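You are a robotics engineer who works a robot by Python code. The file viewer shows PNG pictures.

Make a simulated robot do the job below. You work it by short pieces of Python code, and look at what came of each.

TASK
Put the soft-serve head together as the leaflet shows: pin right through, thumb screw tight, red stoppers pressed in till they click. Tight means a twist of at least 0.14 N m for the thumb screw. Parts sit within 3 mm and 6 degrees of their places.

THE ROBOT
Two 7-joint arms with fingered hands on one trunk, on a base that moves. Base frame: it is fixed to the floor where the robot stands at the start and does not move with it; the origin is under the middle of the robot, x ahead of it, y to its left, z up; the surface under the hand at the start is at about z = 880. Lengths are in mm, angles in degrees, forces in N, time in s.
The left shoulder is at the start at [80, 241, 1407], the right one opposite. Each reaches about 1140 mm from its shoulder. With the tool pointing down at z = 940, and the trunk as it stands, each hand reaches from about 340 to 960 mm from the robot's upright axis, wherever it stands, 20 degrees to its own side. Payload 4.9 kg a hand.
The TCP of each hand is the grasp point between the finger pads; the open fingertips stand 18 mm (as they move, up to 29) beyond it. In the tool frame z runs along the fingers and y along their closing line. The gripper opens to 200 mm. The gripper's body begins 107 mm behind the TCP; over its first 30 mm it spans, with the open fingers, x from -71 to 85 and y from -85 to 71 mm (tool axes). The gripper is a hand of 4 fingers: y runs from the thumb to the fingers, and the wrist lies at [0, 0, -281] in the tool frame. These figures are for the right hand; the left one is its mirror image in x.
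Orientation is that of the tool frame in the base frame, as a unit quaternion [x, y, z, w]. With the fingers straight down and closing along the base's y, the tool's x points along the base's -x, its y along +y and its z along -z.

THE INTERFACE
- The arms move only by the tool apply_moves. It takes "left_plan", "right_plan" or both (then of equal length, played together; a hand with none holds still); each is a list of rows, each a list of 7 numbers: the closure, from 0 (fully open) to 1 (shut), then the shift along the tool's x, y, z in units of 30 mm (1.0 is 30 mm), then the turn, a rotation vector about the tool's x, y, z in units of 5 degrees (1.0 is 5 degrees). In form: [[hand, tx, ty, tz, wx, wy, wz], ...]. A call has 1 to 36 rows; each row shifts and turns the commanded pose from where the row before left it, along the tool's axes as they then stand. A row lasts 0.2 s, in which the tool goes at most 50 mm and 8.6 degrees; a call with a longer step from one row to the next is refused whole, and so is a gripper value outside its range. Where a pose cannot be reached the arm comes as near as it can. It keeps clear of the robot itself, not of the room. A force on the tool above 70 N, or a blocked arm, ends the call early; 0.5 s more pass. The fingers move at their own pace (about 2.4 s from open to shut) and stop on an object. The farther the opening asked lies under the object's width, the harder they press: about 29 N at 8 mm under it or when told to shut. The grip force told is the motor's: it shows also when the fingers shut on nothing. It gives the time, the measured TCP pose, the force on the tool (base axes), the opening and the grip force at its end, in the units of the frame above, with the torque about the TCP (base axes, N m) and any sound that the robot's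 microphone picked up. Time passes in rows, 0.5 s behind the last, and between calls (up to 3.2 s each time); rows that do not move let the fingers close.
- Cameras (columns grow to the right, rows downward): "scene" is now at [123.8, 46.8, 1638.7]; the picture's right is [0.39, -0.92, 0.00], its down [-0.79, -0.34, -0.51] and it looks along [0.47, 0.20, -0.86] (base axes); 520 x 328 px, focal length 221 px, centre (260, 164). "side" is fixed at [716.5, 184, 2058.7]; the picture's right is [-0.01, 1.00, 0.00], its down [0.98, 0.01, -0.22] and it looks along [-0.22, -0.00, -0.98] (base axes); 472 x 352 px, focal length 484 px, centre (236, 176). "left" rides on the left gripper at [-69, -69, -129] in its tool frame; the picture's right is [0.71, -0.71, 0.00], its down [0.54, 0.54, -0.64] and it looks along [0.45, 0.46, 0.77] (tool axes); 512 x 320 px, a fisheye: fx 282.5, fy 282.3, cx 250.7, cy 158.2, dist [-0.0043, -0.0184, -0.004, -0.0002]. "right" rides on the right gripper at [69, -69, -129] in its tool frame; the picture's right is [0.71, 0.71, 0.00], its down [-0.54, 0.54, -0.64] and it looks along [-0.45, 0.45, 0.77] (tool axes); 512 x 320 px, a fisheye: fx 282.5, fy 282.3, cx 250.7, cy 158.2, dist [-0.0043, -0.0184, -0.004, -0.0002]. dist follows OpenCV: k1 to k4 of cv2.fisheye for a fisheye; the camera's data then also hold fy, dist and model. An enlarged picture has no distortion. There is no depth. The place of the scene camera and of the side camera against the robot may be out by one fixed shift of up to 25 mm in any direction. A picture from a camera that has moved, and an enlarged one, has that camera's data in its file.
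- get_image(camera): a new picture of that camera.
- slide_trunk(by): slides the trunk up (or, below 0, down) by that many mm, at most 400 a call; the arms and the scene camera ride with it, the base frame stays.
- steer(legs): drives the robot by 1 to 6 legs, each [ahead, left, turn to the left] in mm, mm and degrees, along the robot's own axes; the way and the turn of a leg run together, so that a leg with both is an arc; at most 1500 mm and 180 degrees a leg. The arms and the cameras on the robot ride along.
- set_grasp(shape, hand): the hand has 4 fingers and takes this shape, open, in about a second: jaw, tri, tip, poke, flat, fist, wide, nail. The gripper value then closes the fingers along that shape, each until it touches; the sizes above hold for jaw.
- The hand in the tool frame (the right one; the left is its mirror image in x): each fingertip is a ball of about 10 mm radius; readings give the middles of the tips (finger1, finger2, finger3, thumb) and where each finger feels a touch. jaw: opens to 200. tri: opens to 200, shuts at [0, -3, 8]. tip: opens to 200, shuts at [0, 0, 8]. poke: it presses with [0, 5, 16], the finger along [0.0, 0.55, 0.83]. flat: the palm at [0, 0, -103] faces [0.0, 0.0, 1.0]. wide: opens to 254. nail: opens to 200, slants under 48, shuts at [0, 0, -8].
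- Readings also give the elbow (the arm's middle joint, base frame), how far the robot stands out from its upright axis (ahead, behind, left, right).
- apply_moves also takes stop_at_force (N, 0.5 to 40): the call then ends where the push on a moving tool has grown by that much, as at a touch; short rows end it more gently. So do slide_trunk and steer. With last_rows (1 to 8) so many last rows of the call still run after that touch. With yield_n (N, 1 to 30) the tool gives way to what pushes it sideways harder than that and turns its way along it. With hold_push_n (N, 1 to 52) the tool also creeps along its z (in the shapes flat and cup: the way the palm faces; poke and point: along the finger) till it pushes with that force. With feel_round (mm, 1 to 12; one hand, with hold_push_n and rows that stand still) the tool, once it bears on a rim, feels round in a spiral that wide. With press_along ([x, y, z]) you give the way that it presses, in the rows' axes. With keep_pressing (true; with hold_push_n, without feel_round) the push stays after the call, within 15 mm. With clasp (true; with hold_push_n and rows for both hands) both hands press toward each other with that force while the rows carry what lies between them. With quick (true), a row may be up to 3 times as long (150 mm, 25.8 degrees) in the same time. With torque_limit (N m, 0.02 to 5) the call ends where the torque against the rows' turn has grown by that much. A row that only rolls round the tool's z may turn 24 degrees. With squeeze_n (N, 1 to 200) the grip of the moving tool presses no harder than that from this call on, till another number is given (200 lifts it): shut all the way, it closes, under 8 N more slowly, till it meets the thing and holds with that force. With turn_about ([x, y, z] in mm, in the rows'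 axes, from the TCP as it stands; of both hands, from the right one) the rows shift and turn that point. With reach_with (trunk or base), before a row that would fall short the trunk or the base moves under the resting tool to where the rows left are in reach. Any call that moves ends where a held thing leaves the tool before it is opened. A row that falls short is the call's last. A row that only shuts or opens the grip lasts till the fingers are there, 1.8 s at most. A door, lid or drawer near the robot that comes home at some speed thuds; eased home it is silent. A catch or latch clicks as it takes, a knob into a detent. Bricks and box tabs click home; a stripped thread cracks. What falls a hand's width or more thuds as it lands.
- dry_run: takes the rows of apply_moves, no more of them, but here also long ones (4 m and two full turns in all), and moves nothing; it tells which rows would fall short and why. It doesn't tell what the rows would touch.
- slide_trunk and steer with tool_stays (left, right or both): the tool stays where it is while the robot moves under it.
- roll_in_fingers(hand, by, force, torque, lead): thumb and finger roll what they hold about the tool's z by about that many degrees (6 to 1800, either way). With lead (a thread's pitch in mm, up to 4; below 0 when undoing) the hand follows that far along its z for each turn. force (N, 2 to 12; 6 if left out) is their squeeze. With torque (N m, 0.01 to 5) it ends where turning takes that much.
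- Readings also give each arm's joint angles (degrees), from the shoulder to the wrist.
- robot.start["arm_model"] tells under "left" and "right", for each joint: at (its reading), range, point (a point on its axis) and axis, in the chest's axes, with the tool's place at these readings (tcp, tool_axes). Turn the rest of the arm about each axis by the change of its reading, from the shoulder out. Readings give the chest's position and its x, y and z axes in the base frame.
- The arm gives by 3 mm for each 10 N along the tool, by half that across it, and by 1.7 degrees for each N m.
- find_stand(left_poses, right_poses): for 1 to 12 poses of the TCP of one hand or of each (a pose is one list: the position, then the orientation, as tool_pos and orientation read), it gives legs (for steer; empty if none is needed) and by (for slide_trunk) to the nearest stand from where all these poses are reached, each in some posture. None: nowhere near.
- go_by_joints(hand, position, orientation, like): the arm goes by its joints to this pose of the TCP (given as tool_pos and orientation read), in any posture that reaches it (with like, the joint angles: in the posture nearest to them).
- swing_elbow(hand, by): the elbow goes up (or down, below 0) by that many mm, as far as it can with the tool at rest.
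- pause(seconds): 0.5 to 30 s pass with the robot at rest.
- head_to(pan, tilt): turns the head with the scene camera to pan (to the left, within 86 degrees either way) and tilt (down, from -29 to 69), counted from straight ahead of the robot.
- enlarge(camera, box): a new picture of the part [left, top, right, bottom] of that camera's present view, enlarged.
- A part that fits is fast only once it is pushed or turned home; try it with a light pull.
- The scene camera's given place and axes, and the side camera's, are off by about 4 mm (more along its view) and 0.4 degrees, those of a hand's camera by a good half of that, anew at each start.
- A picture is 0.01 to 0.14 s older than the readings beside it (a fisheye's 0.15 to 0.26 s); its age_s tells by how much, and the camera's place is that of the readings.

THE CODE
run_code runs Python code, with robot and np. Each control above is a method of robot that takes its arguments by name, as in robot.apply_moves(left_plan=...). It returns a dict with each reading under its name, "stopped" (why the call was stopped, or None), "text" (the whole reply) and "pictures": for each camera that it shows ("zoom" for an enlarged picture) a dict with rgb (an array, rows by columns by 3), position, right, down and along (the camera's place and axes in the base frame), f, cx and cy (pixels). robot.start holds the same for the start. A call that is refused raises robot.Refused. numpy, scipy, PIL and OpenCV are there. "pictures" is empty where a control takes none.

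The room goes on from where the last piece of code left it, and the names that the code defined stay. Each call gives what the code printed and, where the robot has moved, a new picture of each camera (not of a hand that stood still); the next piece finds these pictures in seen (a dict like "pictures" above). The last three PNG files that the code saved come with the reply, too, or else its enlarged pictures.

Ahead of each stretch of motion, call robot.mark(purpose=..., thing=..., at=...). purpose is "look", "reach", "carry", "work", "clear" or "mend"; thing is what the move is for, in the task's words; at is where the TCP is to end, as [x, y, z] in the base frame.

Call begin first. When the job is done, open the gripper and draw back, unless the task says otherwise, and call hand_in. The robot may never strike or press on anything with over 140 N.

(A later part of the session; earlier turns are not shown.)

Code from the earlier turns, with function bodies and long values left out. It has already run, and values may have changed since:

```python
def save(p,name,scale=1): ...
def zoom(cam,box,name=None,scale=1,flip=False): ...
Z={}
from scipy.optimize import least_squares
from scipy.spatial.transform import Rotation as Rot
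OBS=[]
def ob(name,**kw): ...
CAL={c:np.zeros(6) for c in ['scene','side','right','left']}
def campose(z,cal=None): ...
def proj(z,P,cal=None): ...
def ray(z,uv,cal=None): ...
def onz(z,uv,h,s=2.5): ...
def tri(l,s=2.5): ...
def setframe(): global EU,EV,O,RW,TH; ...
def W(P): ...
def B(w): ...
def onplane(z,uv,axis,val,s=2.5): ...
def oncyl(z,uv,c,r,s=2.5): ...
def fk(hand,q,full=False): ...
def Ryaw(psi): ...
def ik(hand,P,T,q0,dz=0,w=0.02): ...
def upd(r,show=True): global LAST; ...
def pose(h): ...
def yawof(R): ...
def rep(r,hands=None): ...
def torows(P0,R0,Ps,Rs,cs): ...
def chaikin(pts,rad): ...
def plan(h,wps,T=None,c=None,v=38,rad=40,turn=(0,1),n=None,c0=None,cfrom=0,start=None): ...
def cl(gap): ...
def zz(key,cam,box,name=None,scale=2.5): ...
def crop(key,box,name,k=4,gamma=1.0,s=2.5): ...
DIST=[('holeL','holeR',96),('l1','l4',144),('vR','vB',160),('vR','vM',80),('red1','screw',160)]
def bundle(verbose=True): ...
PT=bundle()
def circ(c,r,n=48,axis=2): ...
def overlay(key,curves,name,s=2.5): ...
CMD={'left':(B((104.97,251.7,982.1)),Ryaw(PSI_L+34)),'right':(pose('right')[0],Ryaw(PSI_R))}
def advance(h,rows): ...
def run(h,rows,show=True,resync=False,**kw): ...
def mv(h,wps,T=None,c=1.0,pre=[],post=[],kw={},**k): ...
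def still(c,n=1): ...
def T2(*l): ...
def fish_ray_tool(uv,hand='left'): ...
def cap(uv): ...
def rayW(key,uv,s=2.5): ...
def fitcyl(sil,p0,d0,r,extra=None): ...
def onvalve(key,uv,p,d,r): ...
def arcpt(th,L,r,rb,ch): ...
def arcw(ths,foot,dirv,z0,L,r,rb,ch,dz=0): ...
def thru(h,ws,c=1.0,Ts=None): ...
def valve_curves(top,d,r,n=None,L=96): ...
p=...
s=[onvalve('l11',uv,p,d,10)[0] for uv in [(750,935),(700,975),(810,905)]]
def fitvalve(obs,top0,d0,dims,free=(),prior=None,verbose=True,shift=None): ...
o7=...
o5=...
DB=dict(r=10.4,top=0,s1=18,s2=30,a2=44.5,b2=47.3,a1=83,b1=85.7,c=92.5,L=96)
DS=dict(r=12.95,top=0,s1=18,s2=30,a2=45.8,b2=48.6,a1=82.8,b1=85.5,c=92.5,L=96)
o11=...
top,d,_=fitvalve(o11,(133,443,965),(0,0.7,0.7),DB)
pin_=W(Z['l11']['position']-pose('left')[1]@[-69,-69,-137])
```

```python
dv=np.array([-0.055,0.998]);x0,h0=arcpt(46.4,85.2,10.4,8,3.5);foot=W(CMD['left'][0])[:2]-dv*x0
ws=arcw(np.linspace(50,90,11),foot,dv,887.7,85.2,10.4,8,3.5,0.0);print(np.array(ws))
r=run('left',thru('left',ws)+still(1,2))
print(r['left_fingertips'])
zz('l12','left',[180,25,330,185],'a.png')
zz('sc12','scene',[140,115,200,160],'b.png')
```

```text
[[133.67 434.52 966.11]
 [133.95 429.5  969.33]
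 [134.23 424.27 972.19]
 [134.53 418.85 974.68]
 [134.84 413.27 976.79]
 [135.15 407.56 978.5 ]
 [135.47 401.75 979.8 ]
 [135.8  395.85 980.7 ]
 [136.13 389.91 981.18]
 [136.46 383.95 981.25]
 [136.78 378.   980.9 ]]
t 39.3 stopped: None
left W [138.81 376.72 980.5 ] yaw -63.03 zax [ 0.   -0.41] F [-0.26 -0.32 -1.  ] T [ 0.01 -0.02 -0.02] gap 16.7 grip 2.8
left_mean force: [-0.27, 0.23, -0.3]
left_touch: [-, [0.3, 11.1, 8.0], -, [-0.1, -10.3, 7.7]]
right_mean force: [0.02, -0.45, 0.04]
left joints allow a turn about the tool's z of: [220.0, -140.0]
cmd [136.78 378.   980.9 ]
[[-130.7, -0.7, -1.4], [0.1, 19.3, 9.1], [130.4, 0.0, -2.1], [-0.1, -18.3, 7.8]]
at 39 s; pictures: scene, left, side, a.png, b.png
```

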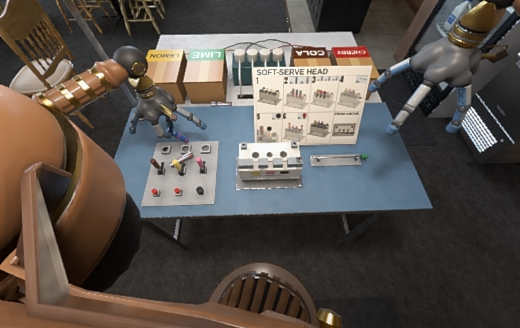

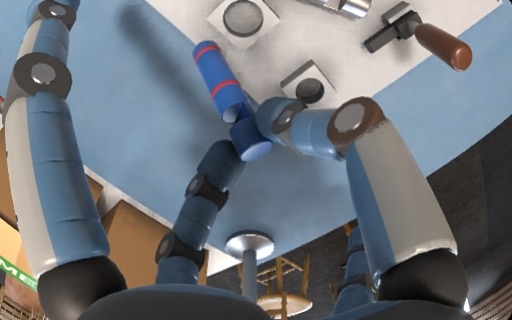

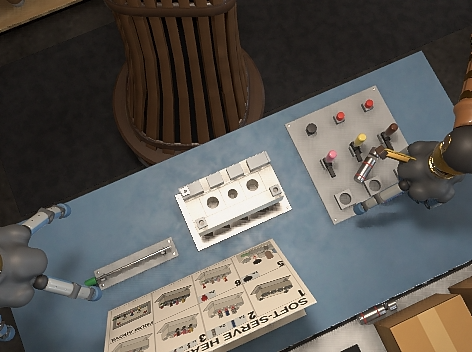

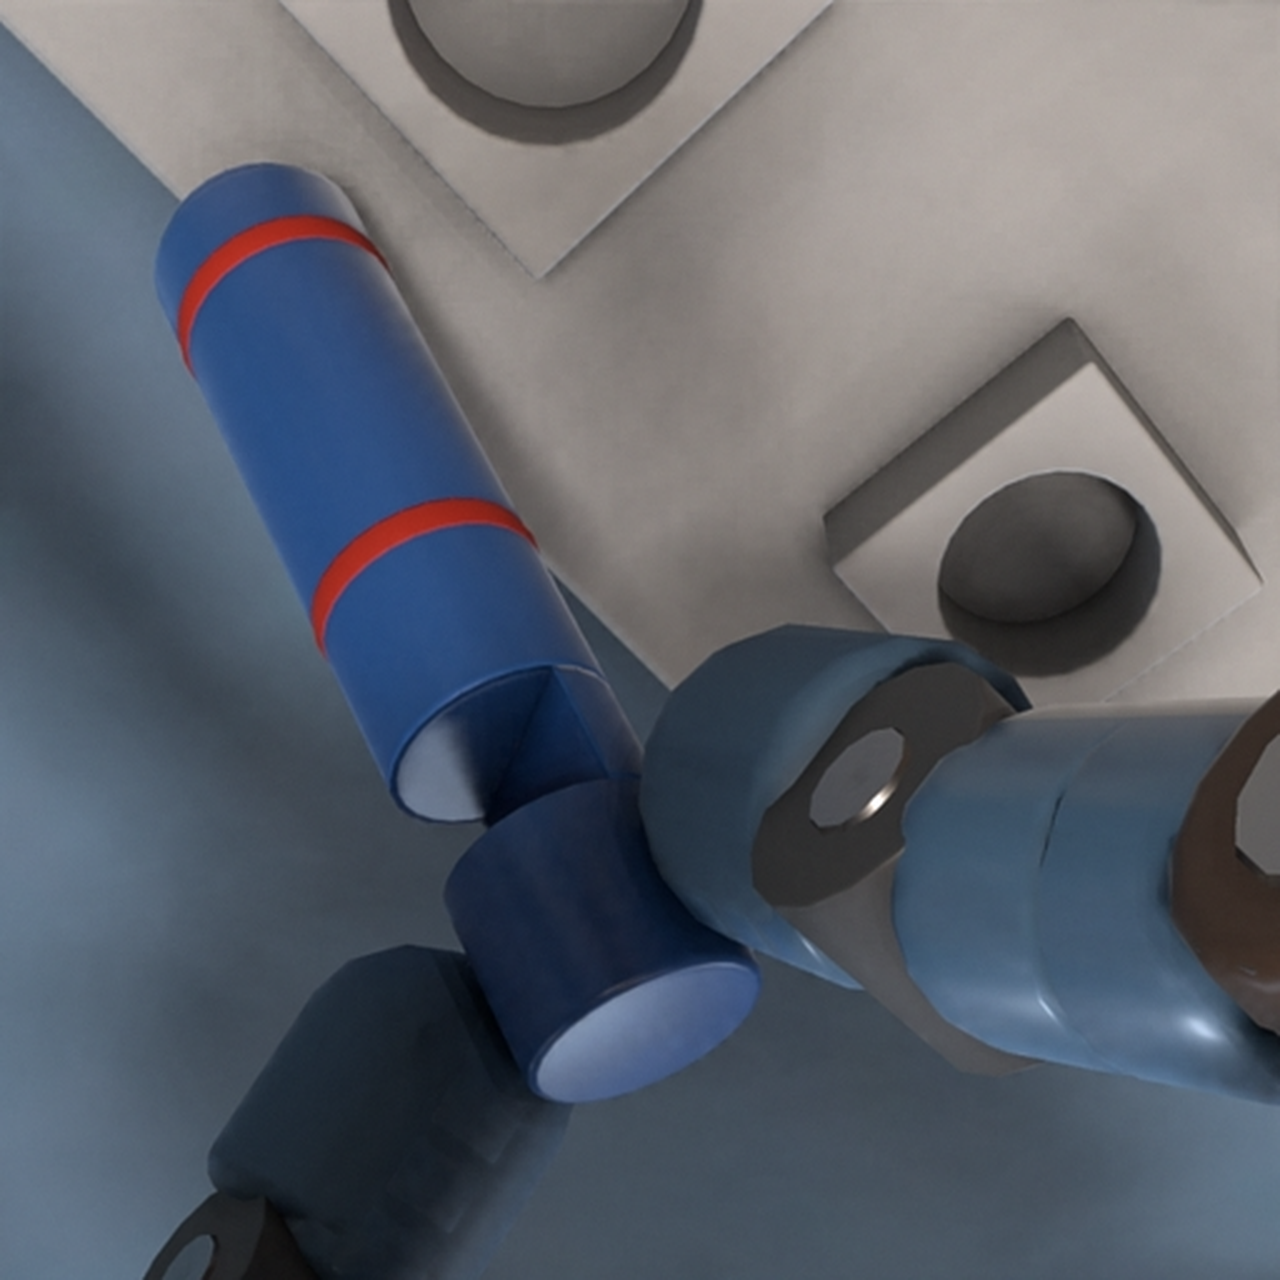

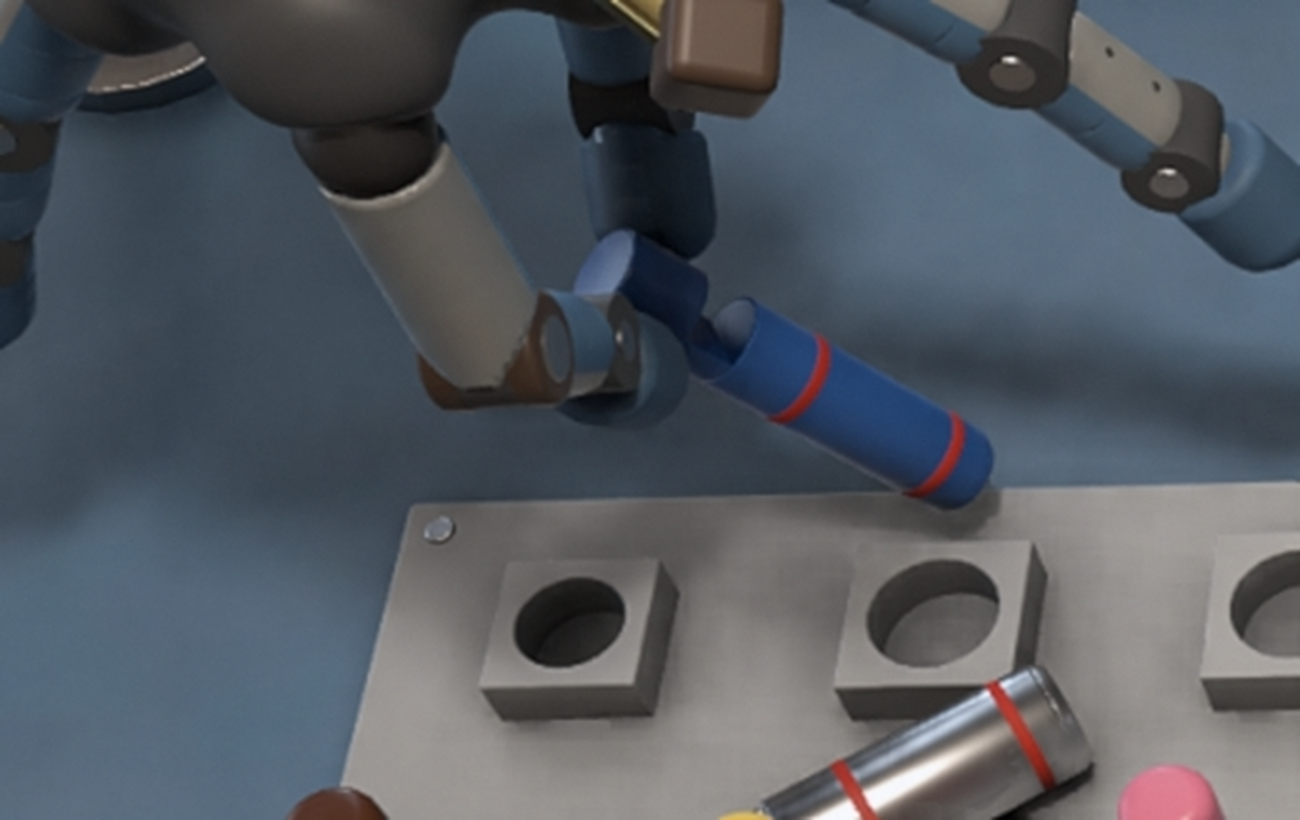

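```python
print('wall',onplane(Z['sc_head'],(230,118),2,1002.3),onplane(Z['sc_head'],(228,320),2,1002.3),onplane(Z['r1_head'],(398,1106),2,1002.3),onplane(Z['r1_head'],(360,501),2,1002.3),onplane(Z['r1_head'],(958,501),2,1002.3))
robot.mark(purpose='mend',thing='blue valve',at=B((22,115.5,1062)).tolist())
r=mv('left',[(130,340,1066),(22,205,1062),(22,182,1062)],Ryaw(TH-90),1,v=24,rad=[50,22],pre=still(1,3),kw=dict(squeeze_n=9))
zz('l13','left',[180,25,330,185],'a.png',2)
r=mv('left',[(22,115.5,1062)],None,1,v=9,post=still(1,2),kw=dict(stop_at_force=5))
print(r['left_fingertips'])
zz('l14','left',[180,25,330,185],'b.png')
zz('sc14','scene',[205,115,270,170],'c.png')
```

```text
wall [  50.22  105.3  1002.3 ] [ -11.67  104.88 1002.3 ] [  49.32  105.81 1002.3 ] [  49.75 -105.31 1002.3 ] [ -59.46 -106.03 1002.3 ]
t 43.5 stopped: None
left W [  21.5   183.37 1061.6 ] yaw -65.76 zax [ 0.03 -0.25] F [-0.82  0.37 -0.8 ] T [0.02 0.   0.01] gap 15.6 grip 9.0
left_touch: [-, [-0.2, 11.0, 8.1], -, [-0.7, -10.3, 8.0]]
left joints allow a turn about the tool's z of: [250.0, -100.0]
cmd [  22.  182. 1062.]
t 47.5 stopped: None
left W [  22.06  114.96 1062.5 ] yaw -65.76 zax [ 0.06 -0.1 ] F [ 0.37  1.04 -0.9 ] T [ 0.07 -0.02  0.02] gap 15.6 grip 9.1
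left_mean force: [-0.17, 0.81, -0.44]
left_touch: [-, [-0.4, 11.3, 7.1], -, [-0.4, -10.0, 8.1]]
right_mean force: [-0.24, -0.12, 0.05]
left joints allow a turn about the tool's z of: [260.0, -90.0]
cmd [  22.   115.5 1062. ]
[[-115.4, 0.2, 5.8], [-0.6, 17.6, 8.2], [115.8, -0.1, 6.5], [-0.4, -17.0, 7.9]]
at 48 s; pictures: scene, left, side, a.png, b.png, c.png
```

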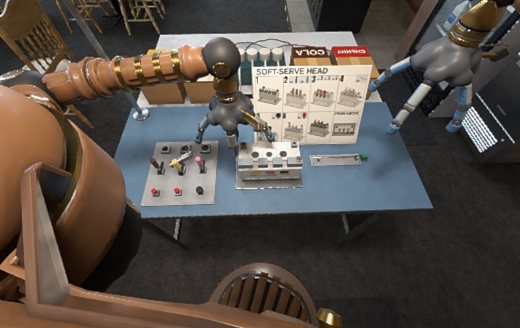

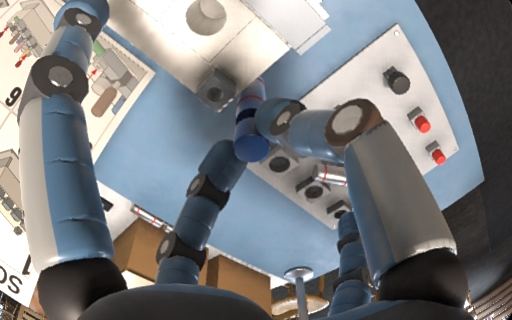

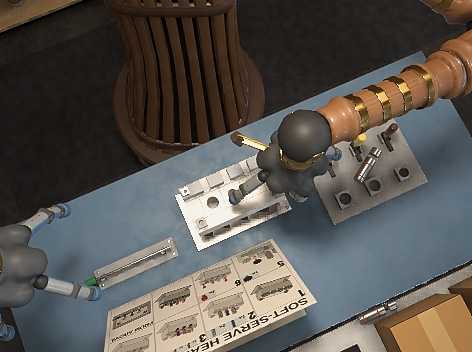

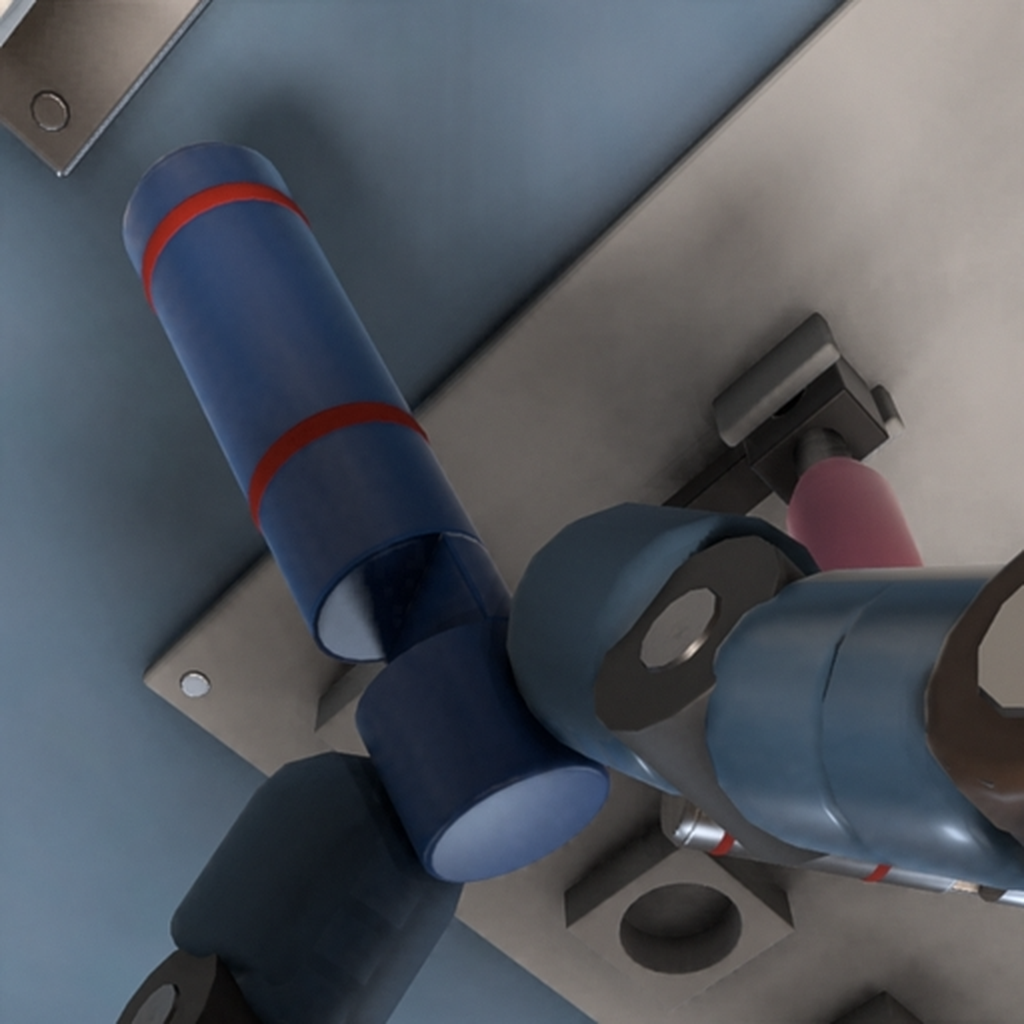

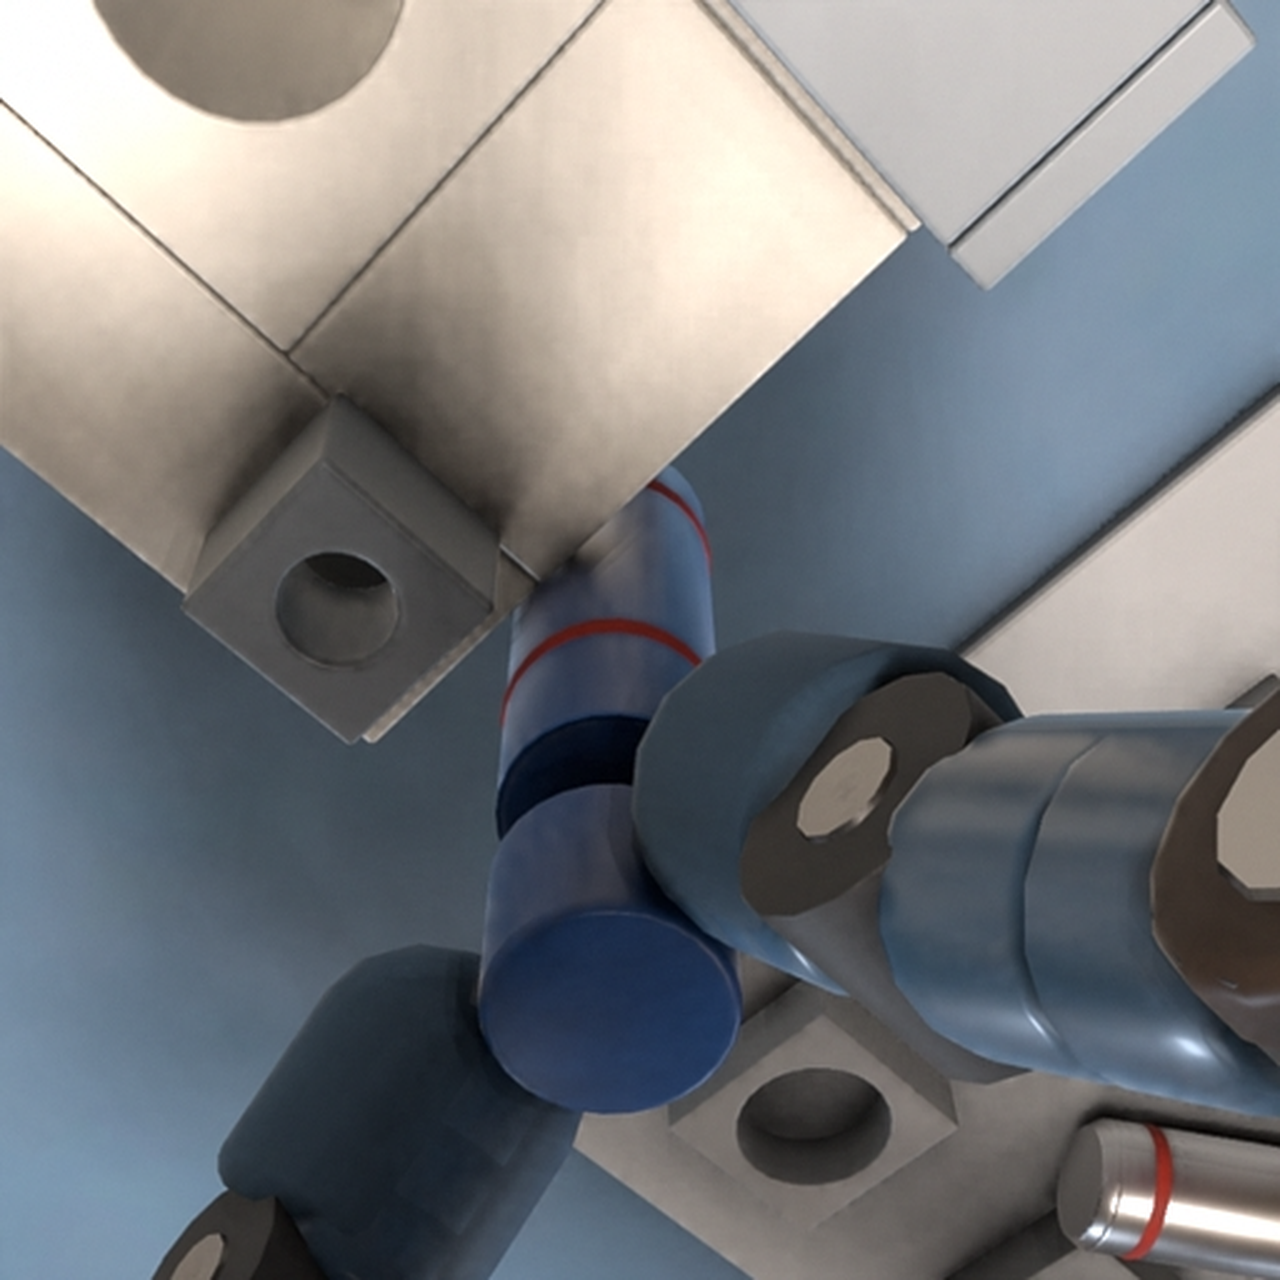

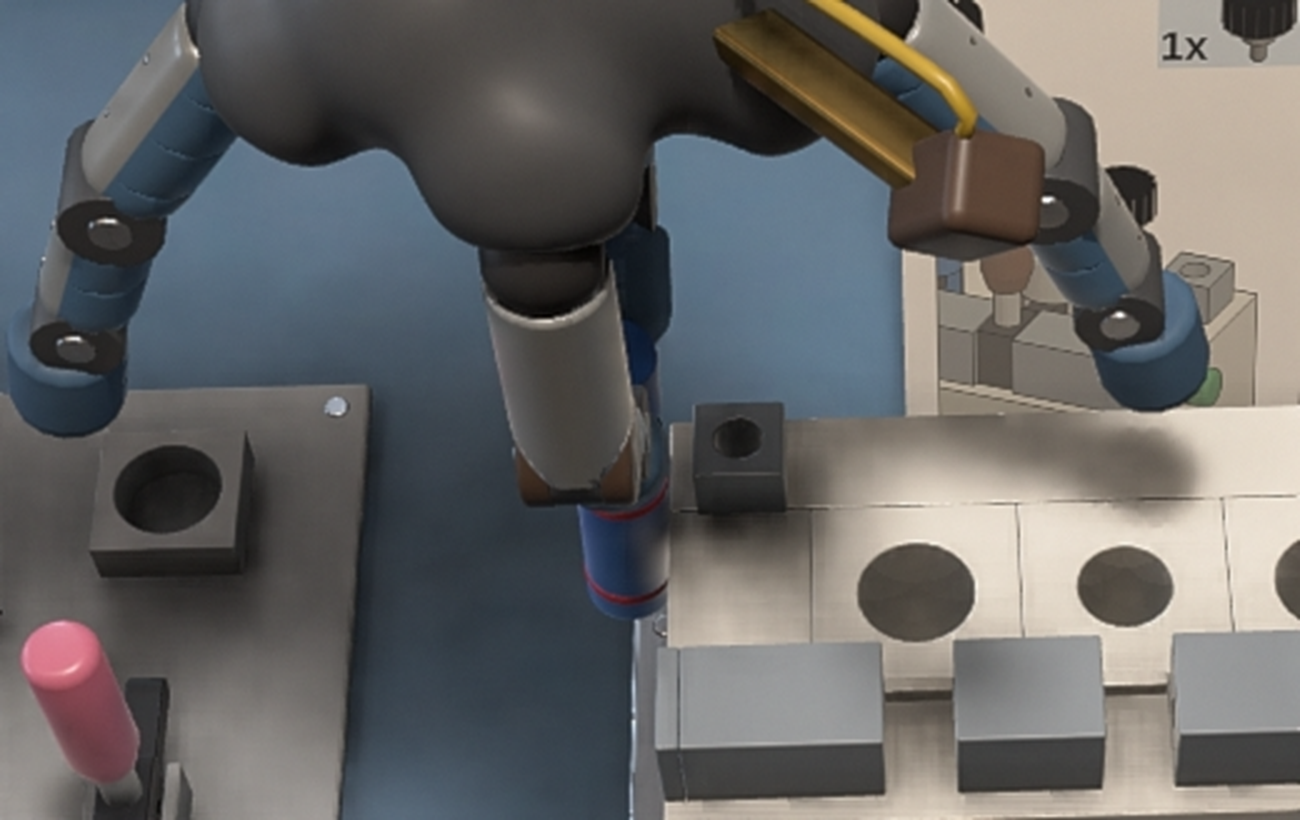

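```python
o={'l14':dict(sil=[(512,630),(500,770),(485,920),(713,600),(741,975)],top=[(610,910),(520,945),(481,1010),(520,1085),(610,1112),(700,1085),(741,1010),(690,935)],s1=[(600,786),(550,797),(510,828)],s2=[(620,716),(560,728),(515,765)],b2=[(610,618),(550,636),(670,631)],a2=[(610,633),(550,651),(670,646)],b1=[(660,482),(690,505)])}
top,d,_=fitvalve(o,(22,115,1065),(0,0,1),DB)
pin_=W(Z['l14']['position']-pose('left')[1]@[-69,-69,-137])
print('bottom',top-96*d,'depth',(top-pin_)@d,'off',(pin_-top)-((pin_-top)@d)*d,pin_)
print('stopL',onplane(Z['l14'],(337,609),2,PT['stopL'][2]),W(PT['stopL']),onplane(Z['l14'],(288,353),2,1002.3),W(PT['l1']))
zz('r14','right',[215,240,275,300],'a.png')
zz('l14w','left',[150,0,400,200],'b.png')
```

```text
rms 0.3565860255967799 top [  25.34  117.25 1062.33] d [  0.26  -0.3  100.  ] {} shifts []
bottom [ 25.1  117.54 966.33] depth 8.66886789436084 off [-2.73 -2.89 -0.  ] [  22.59  114.39 1053.66]
stopL [  33.64   89.99 1018.64] [  33.09   88.07 1018.64] [  24.44   74.2  1002.3 ] [  23.85   72.14 1002.35]
at 48 s; pictures: a.png, b.png
```

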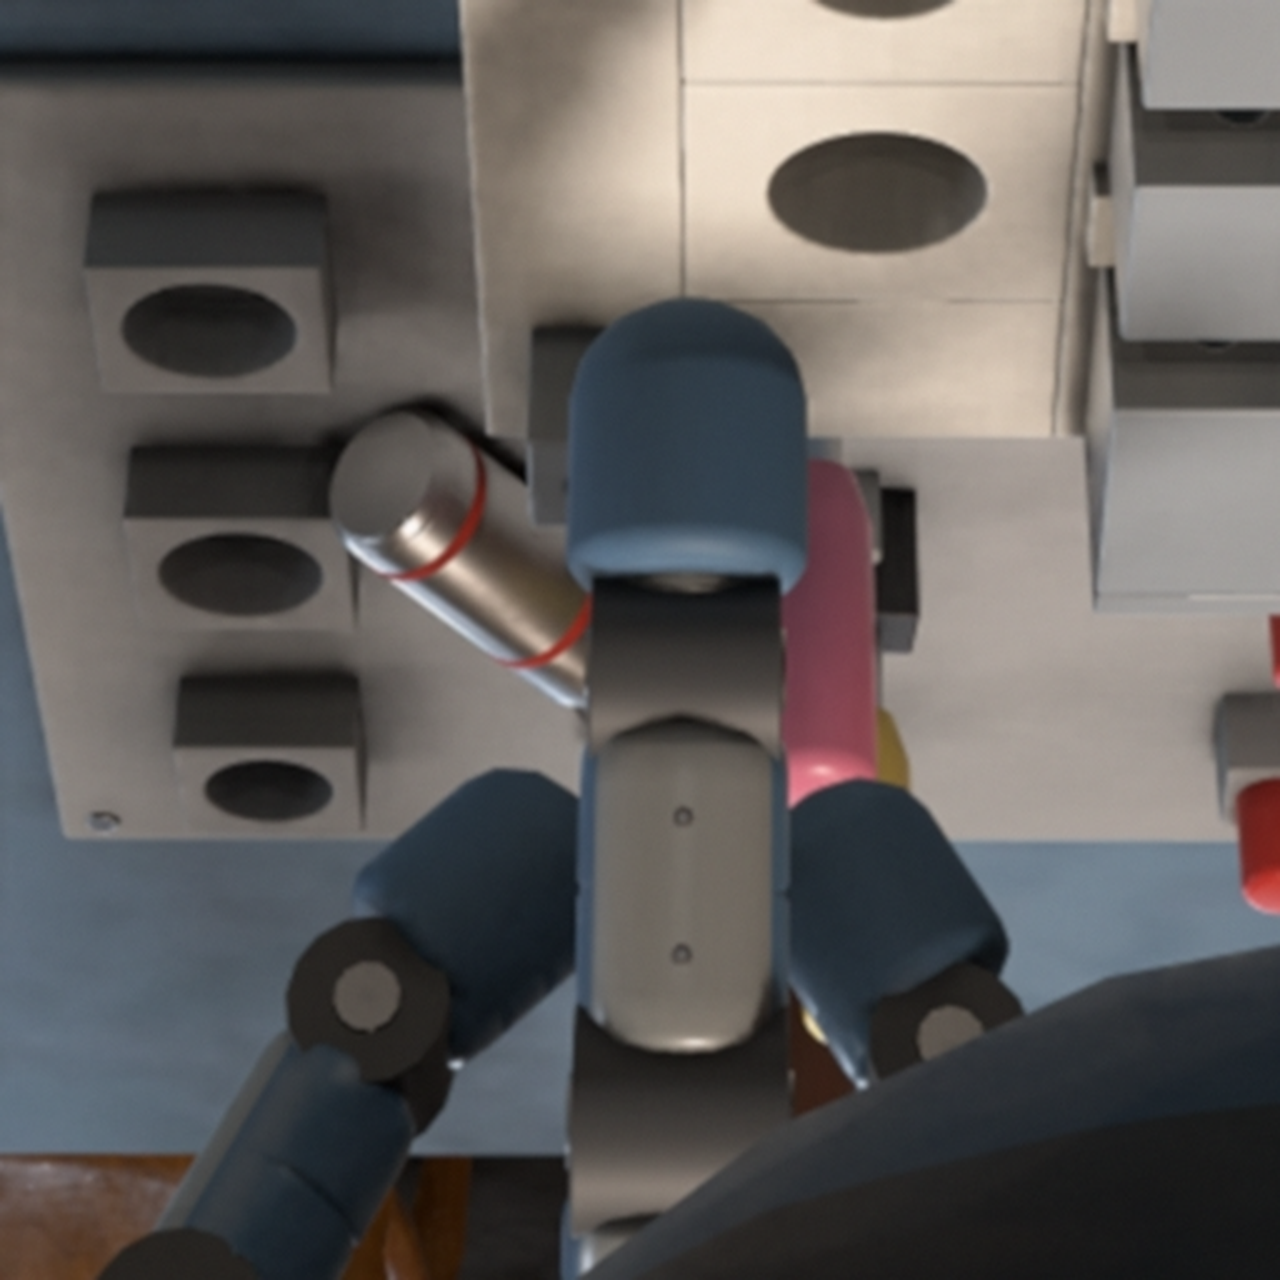

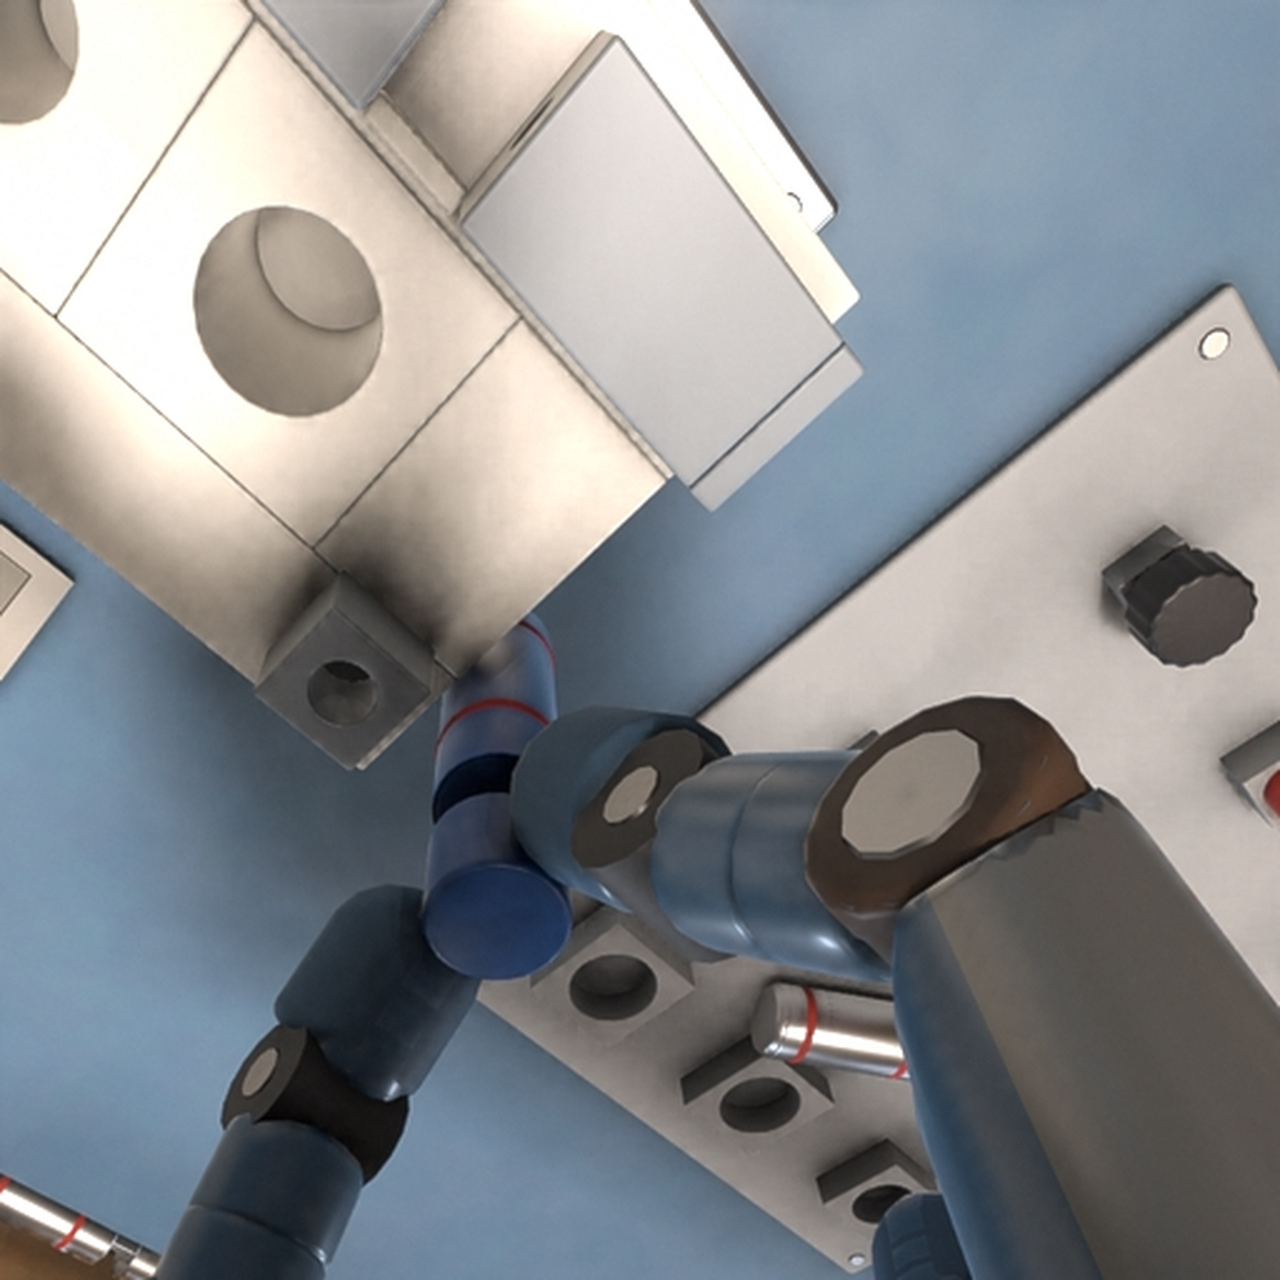

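```python
for n,uv in dict(holeL=(289,311),stopL=(342,692),l1=(315,550),l2=(58,316),tFR=(1214,344),screw=(1203,614),tBL=(856,1260),lug1FR=(613,35),lug1BR=(462,222)).items(): ob(n,l14w=uv)
ob('vR',l2_v=(533*1.25,555*1.25));ob('vM',l2_m=(706,968));ob('tBL',l2_m=(1088,926),l11=(766,661));ob('tBR',l3_v=(85*1.25,140*1.25),l13=(195*1.25,684*1.25),l4=(351,562))
ob('stopL',l14=(337,609));ob('l1',l14=(288,353))
ob('skB_BL',l5b=(612,615),l7=(486,352),l11=(757,472),l8=(354*1.25,383*1.25),l9=(378*1.25,345*1.25));ob('skB_FL',l5b=(857,328),l7=(755,83),l11=(992,262),l12=(1263,582),sc5s=(418,411));ob('skB_BR',l5b=(330,478),l7=(189,55),l11=(539,243),l12=(835,569),sc5s=(624,262))
def gkey(k): return (Z[k]['cam'],tuple(np.round(Z[k]['position'],0)))
SH={}
def campose(z,cal=None,sh=None):
    cal=CAL if cal is None else cal
    c=cal[z['cam']]
    R=np.array([z['right'],z['down'],z['along']]).T
    u,s,vt=np.linalg.svd(R);R=u@vt
    R2=R@Rot.from_rotvec(np.radians(c[3:])).as_matrix()
    p=np.array(z['position'])+(R@c[:3] if z['cam'] in('left','right') else c[:3])
    if 'sh' in z: p=p+z['sh']
    return p,R2
def bundle(verbose=True):
    names=sorted(set(o[0] for o in OBS));idx={n:i for i,n in enumerate(names)}
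    P0=np.array([tri([(k,uv) for n2,k,uv in OBS if n2==n],1) for n in names])
    cams=['scene','side','right','left']
    keys=sorted(set(o[1] for o in OBS));gs=sorted(set(gkey(k) for k in keys if Z[k]['cam']!='side'));ng=len(gs)
    G={k:(np.array([idx[o[0]] for o in OBS if o[1]==k]),np.array([o[2] for o in OBS if o[1]==k])) for k in keys}
    gi={k:gs.index(gkey(k)) for k in keys if Z[k]['cam']!='side'}
    def unpack(x): return {c:x[6*i:6*i+6] for i,c in enumerate(cams)},x[24:24+3*ng].reshape(-1,3),x[24+3*ng:].reshape(-1,3)
    def res(x):
        cal,S,P=unpack(x);r=[]
        for k in keys:
            i,uv=G[k];sg=max(0.5,Z[k]['f']/2500)
            if k in gi: Z[k]['sh']=S[gi[k]]
            r+=list(((proj(Z[k],P[i],cal)-uv)/sg).ravel())
        r+=list(S.ravel()/0.6)
        for c in cams:
            h=c in('left','right')
            r+=list(cal[c][:3]/(1.8 if h else 12))+list(cal[c][3:]/(0.2 if h else 0.35))
        for grp in [['holeL','holeM','holeR','l1','l2','l3','l4'],['tFL','tFR','tBR','tBL'],['pBL','pFL','pFR','pBR'],['vR','vM','vB']]:
            zz_=np.array([P[idx[g]][2] for g in grp]);r+=list((zz_-zz_.mean())/0.2)
        for a,b,d in DIST: r.append((np.linalg.norm((P[idx[a]]-P[idx[b]])[:2])-d)/0.1)
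        return np.array(r)
    s=least_squares(res,np.r_[np.concatenate([CAL[c] for c in cams]),np.zeros(3*ng),P0.ravel()],loss='soft_l1',max_nfev=25)
    res(s.x);cal,S,P=unpack(s.x);CAL.update(cal)
    if verbose:
        print(CAL)
        for k in keys:
            i,uv=G[k];e=proj(Z[k],P[i])-uv
            d=np.linalg.norm(P[i]-Z[k]['position'],axis=1)[:,None]/Z[k]['f']
            print(k,'max',np.abs(e*d).max().round(2),Z[k].get('sh',np.zeros(3))@RW)
    return {n:P[idx[n]] for n in names}
old=dict(PT);PT=bundle()
for n in ['holeL','holeM','holeR','pinhole','scrH','stopL','stopR','vR','vB','pink','brown','red1','screw','tFR','pintip']: print(n,W(PT[n]),(PT[n]-old[n])@RW)
print(onplane(Z['l14w'],(289,311),2,PT['holeL'][2]))
```

```text
{'scene': array([-2.5 , 11.99, -0.06, -0.08,  0.27,  0.57]), 'side': array([-3.02, 13.91, -2.98, -0.18, -0.15,  0.1 ]), 'right': array([ 0.6 , -0.86,  0.15, -0.18, -0.11, -0.18]), 'left': array([-1.53,  0.03, -0.96,  0.16,  0.02,  0.01])}
l11 max 0.07 [ 0.9   0.45 -0.08]
l12 max 0.12 [0.07 0.25 0.08]
l13 max 0.03 [ 0.18 -0.15  0.06]
l14 max 0.11 [-0.41  0.12  0.25]
l14w max 0.7 [-0.41  0.12  0.25]
l1_b max 0.52 [ 0.65  2.14 -0.49]
l1_tray max 2.17 [ 0.65  2.14 -0.49]
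l1_v max 0.11 [ 0.65  2.14 -0.49]
l2_m max 0.44 [-0.26 -0.45  0.25]
l2_v max 0.17 [-0.26 -0.45  0.25]
l3_v max 0.09 [-0.26 -0.45  0.25]
l4 max 0.03 [ 0.65 -0.18  0.16]
l5b max 0.13 [ 0.08 -0.17 -0.09]
l7 max 0.09 [-0.89 -0.32  0.06]
l8 max 0.02 [ 0.53 -1.68 -0.04]
l9 max 0.01 [-0.8   0.33 -0.15]
r1_head max 0.44 [0.3  0.15 0.28]
r1_pin max 0.17 [0.3  0.15 0.28]
r2_v max 0.15 [-0.1  -0.09 -0.11]
r_gap max 0.01 [-0.2   0.2  -0.22]
r_head max 0.51 [-0.2   0.2  -0.22]
r_pin max 0.24 [-0.2   0.2  -0.22]
r_tray max 1.33 [-0.2   0.2  -0.22]
sc5s max 0.25 [-0.06  0.05  0.01]
sc_head max 0.71 [ 0.06 -0.03 -0.01]
sc_pin max 0.22 [ 0.06 -0.03 -0.01]
sc_tray max 0.91 [ 0.06 -0.03 -0.01]
sc_v1 max 0.55 [ 0.06 -0.03 -0.01]
sc_v2 max 0.26 [ 0.06 -0.03 -0.01]
sd_head max 0.92 [0. 0. 0.]
sd_pin max 0.72 [0. 0. 0.]
sd_tray max 0.99 [0. 0. 0.]
sd_v max 0.17 [0. 0. 0.]
holeL [  -0.14   49.   1001.68] [-0.17  0.99 -0.66]
holeM [  -0.02    1.09 1001.69] [-0.05  1.09 -0.59]
holeR [  -0.16  -47.   1001.66] [-0.1   1.01 -0.59]
pinhole [ -40.92 -103.86 1013.89] [-0.19  1.04 -0.51]
scrH [ -41.1   -92.05 1035.74] [-0.18  1.07 -0.5 ]
stopL [  33.16   89.15 1018.  ] [ 0.07  1.08 -0.64]
stopR [  32.98  -87.02 1017.65] [-0.11  1.01 -0.57]
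vR [105.26 251.77 982.76] [ 0.14  1.1  -1.06]
vB [105.36 411.79 982.95] [ 0.44  1.1  -0.94]
pink [  5.4  251.65 977.01] [ 0.07  1.09 -0.51]
brown [  4.67 411.65 979.55] [ 0.32  1.06 -0.58]
red1 [-85.68 411.26 919.74] [ 0.28  0.91 -0.26]
screw [-85.65 251.25 918.91] [-0.17  0.9  -2.24]
tFR [-120.87  210.36  888.15] [ 0.16  1.18 -0.46]
pintip [  39.35 -174.26  909.24] [-0.19  0.92 -0.82]
[  -0.4    48.87 1001.68]
at 48 s; pictures: none, as the robot has not moved
```

```python
setframe();print(TH,O)
w=W(CMD['left'][0])
psiI=TH-90-122
robot.mark(purpose='carry',thing='blue valve',at=B((0,0,1035)).tolist())
r=mv('left',[(w[0],w[1]+6,1085),(w[0],w[1]+6,1128),(0,0,1128),(0,0,1102)],Ryaw(psiI),1,v=16,rad=[15,18,24],turn=(0.22,0.95),post=still(1,2))
print(r['left_fingertips'],r['left_joint angles'])
zz('l15','left',[190,30,320,180],'a.png')
zz('r15','right',[225,205,295,300],'b.png')
zz('sc15','scene',[240,120,300,175],'c.png')
```

```text
24.499663500195695 [518.91 185.84   0.  ]
t 53.2 stopped: None
left W [  -0.27    1.84 1101.9 ] yaw 172.43 zax [-0.21 -0.15] F [0.15 0.81 0.4 ] T [ 0.03 -0.   -0.04] gap 14.6 grip 8.8
left_mean force: [-0.13, -0.29, -0.43]
left_touch: [-, [-0.2, 11.2, 9.2], -, [0.0, -9.3, 8.4]]
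right_mean force: [0.09, 0.11, -0.07]
left joints allow a turn about the tool's z of: [150.0, -190.0]
cmd [   0.    0. 1102.]
[[-115.4, 0.2, 5.8], [-0.7, 18.7, 8.8], [115.8, -0.1, 6.5], [-0.1, -16.5, 7.7]] [53.4, 85.2, -90.0, 131.8, 85.9, -93.3, -19.2]
at 53 s; pictures: scene, left, side, a.png, b.png, c.png
```

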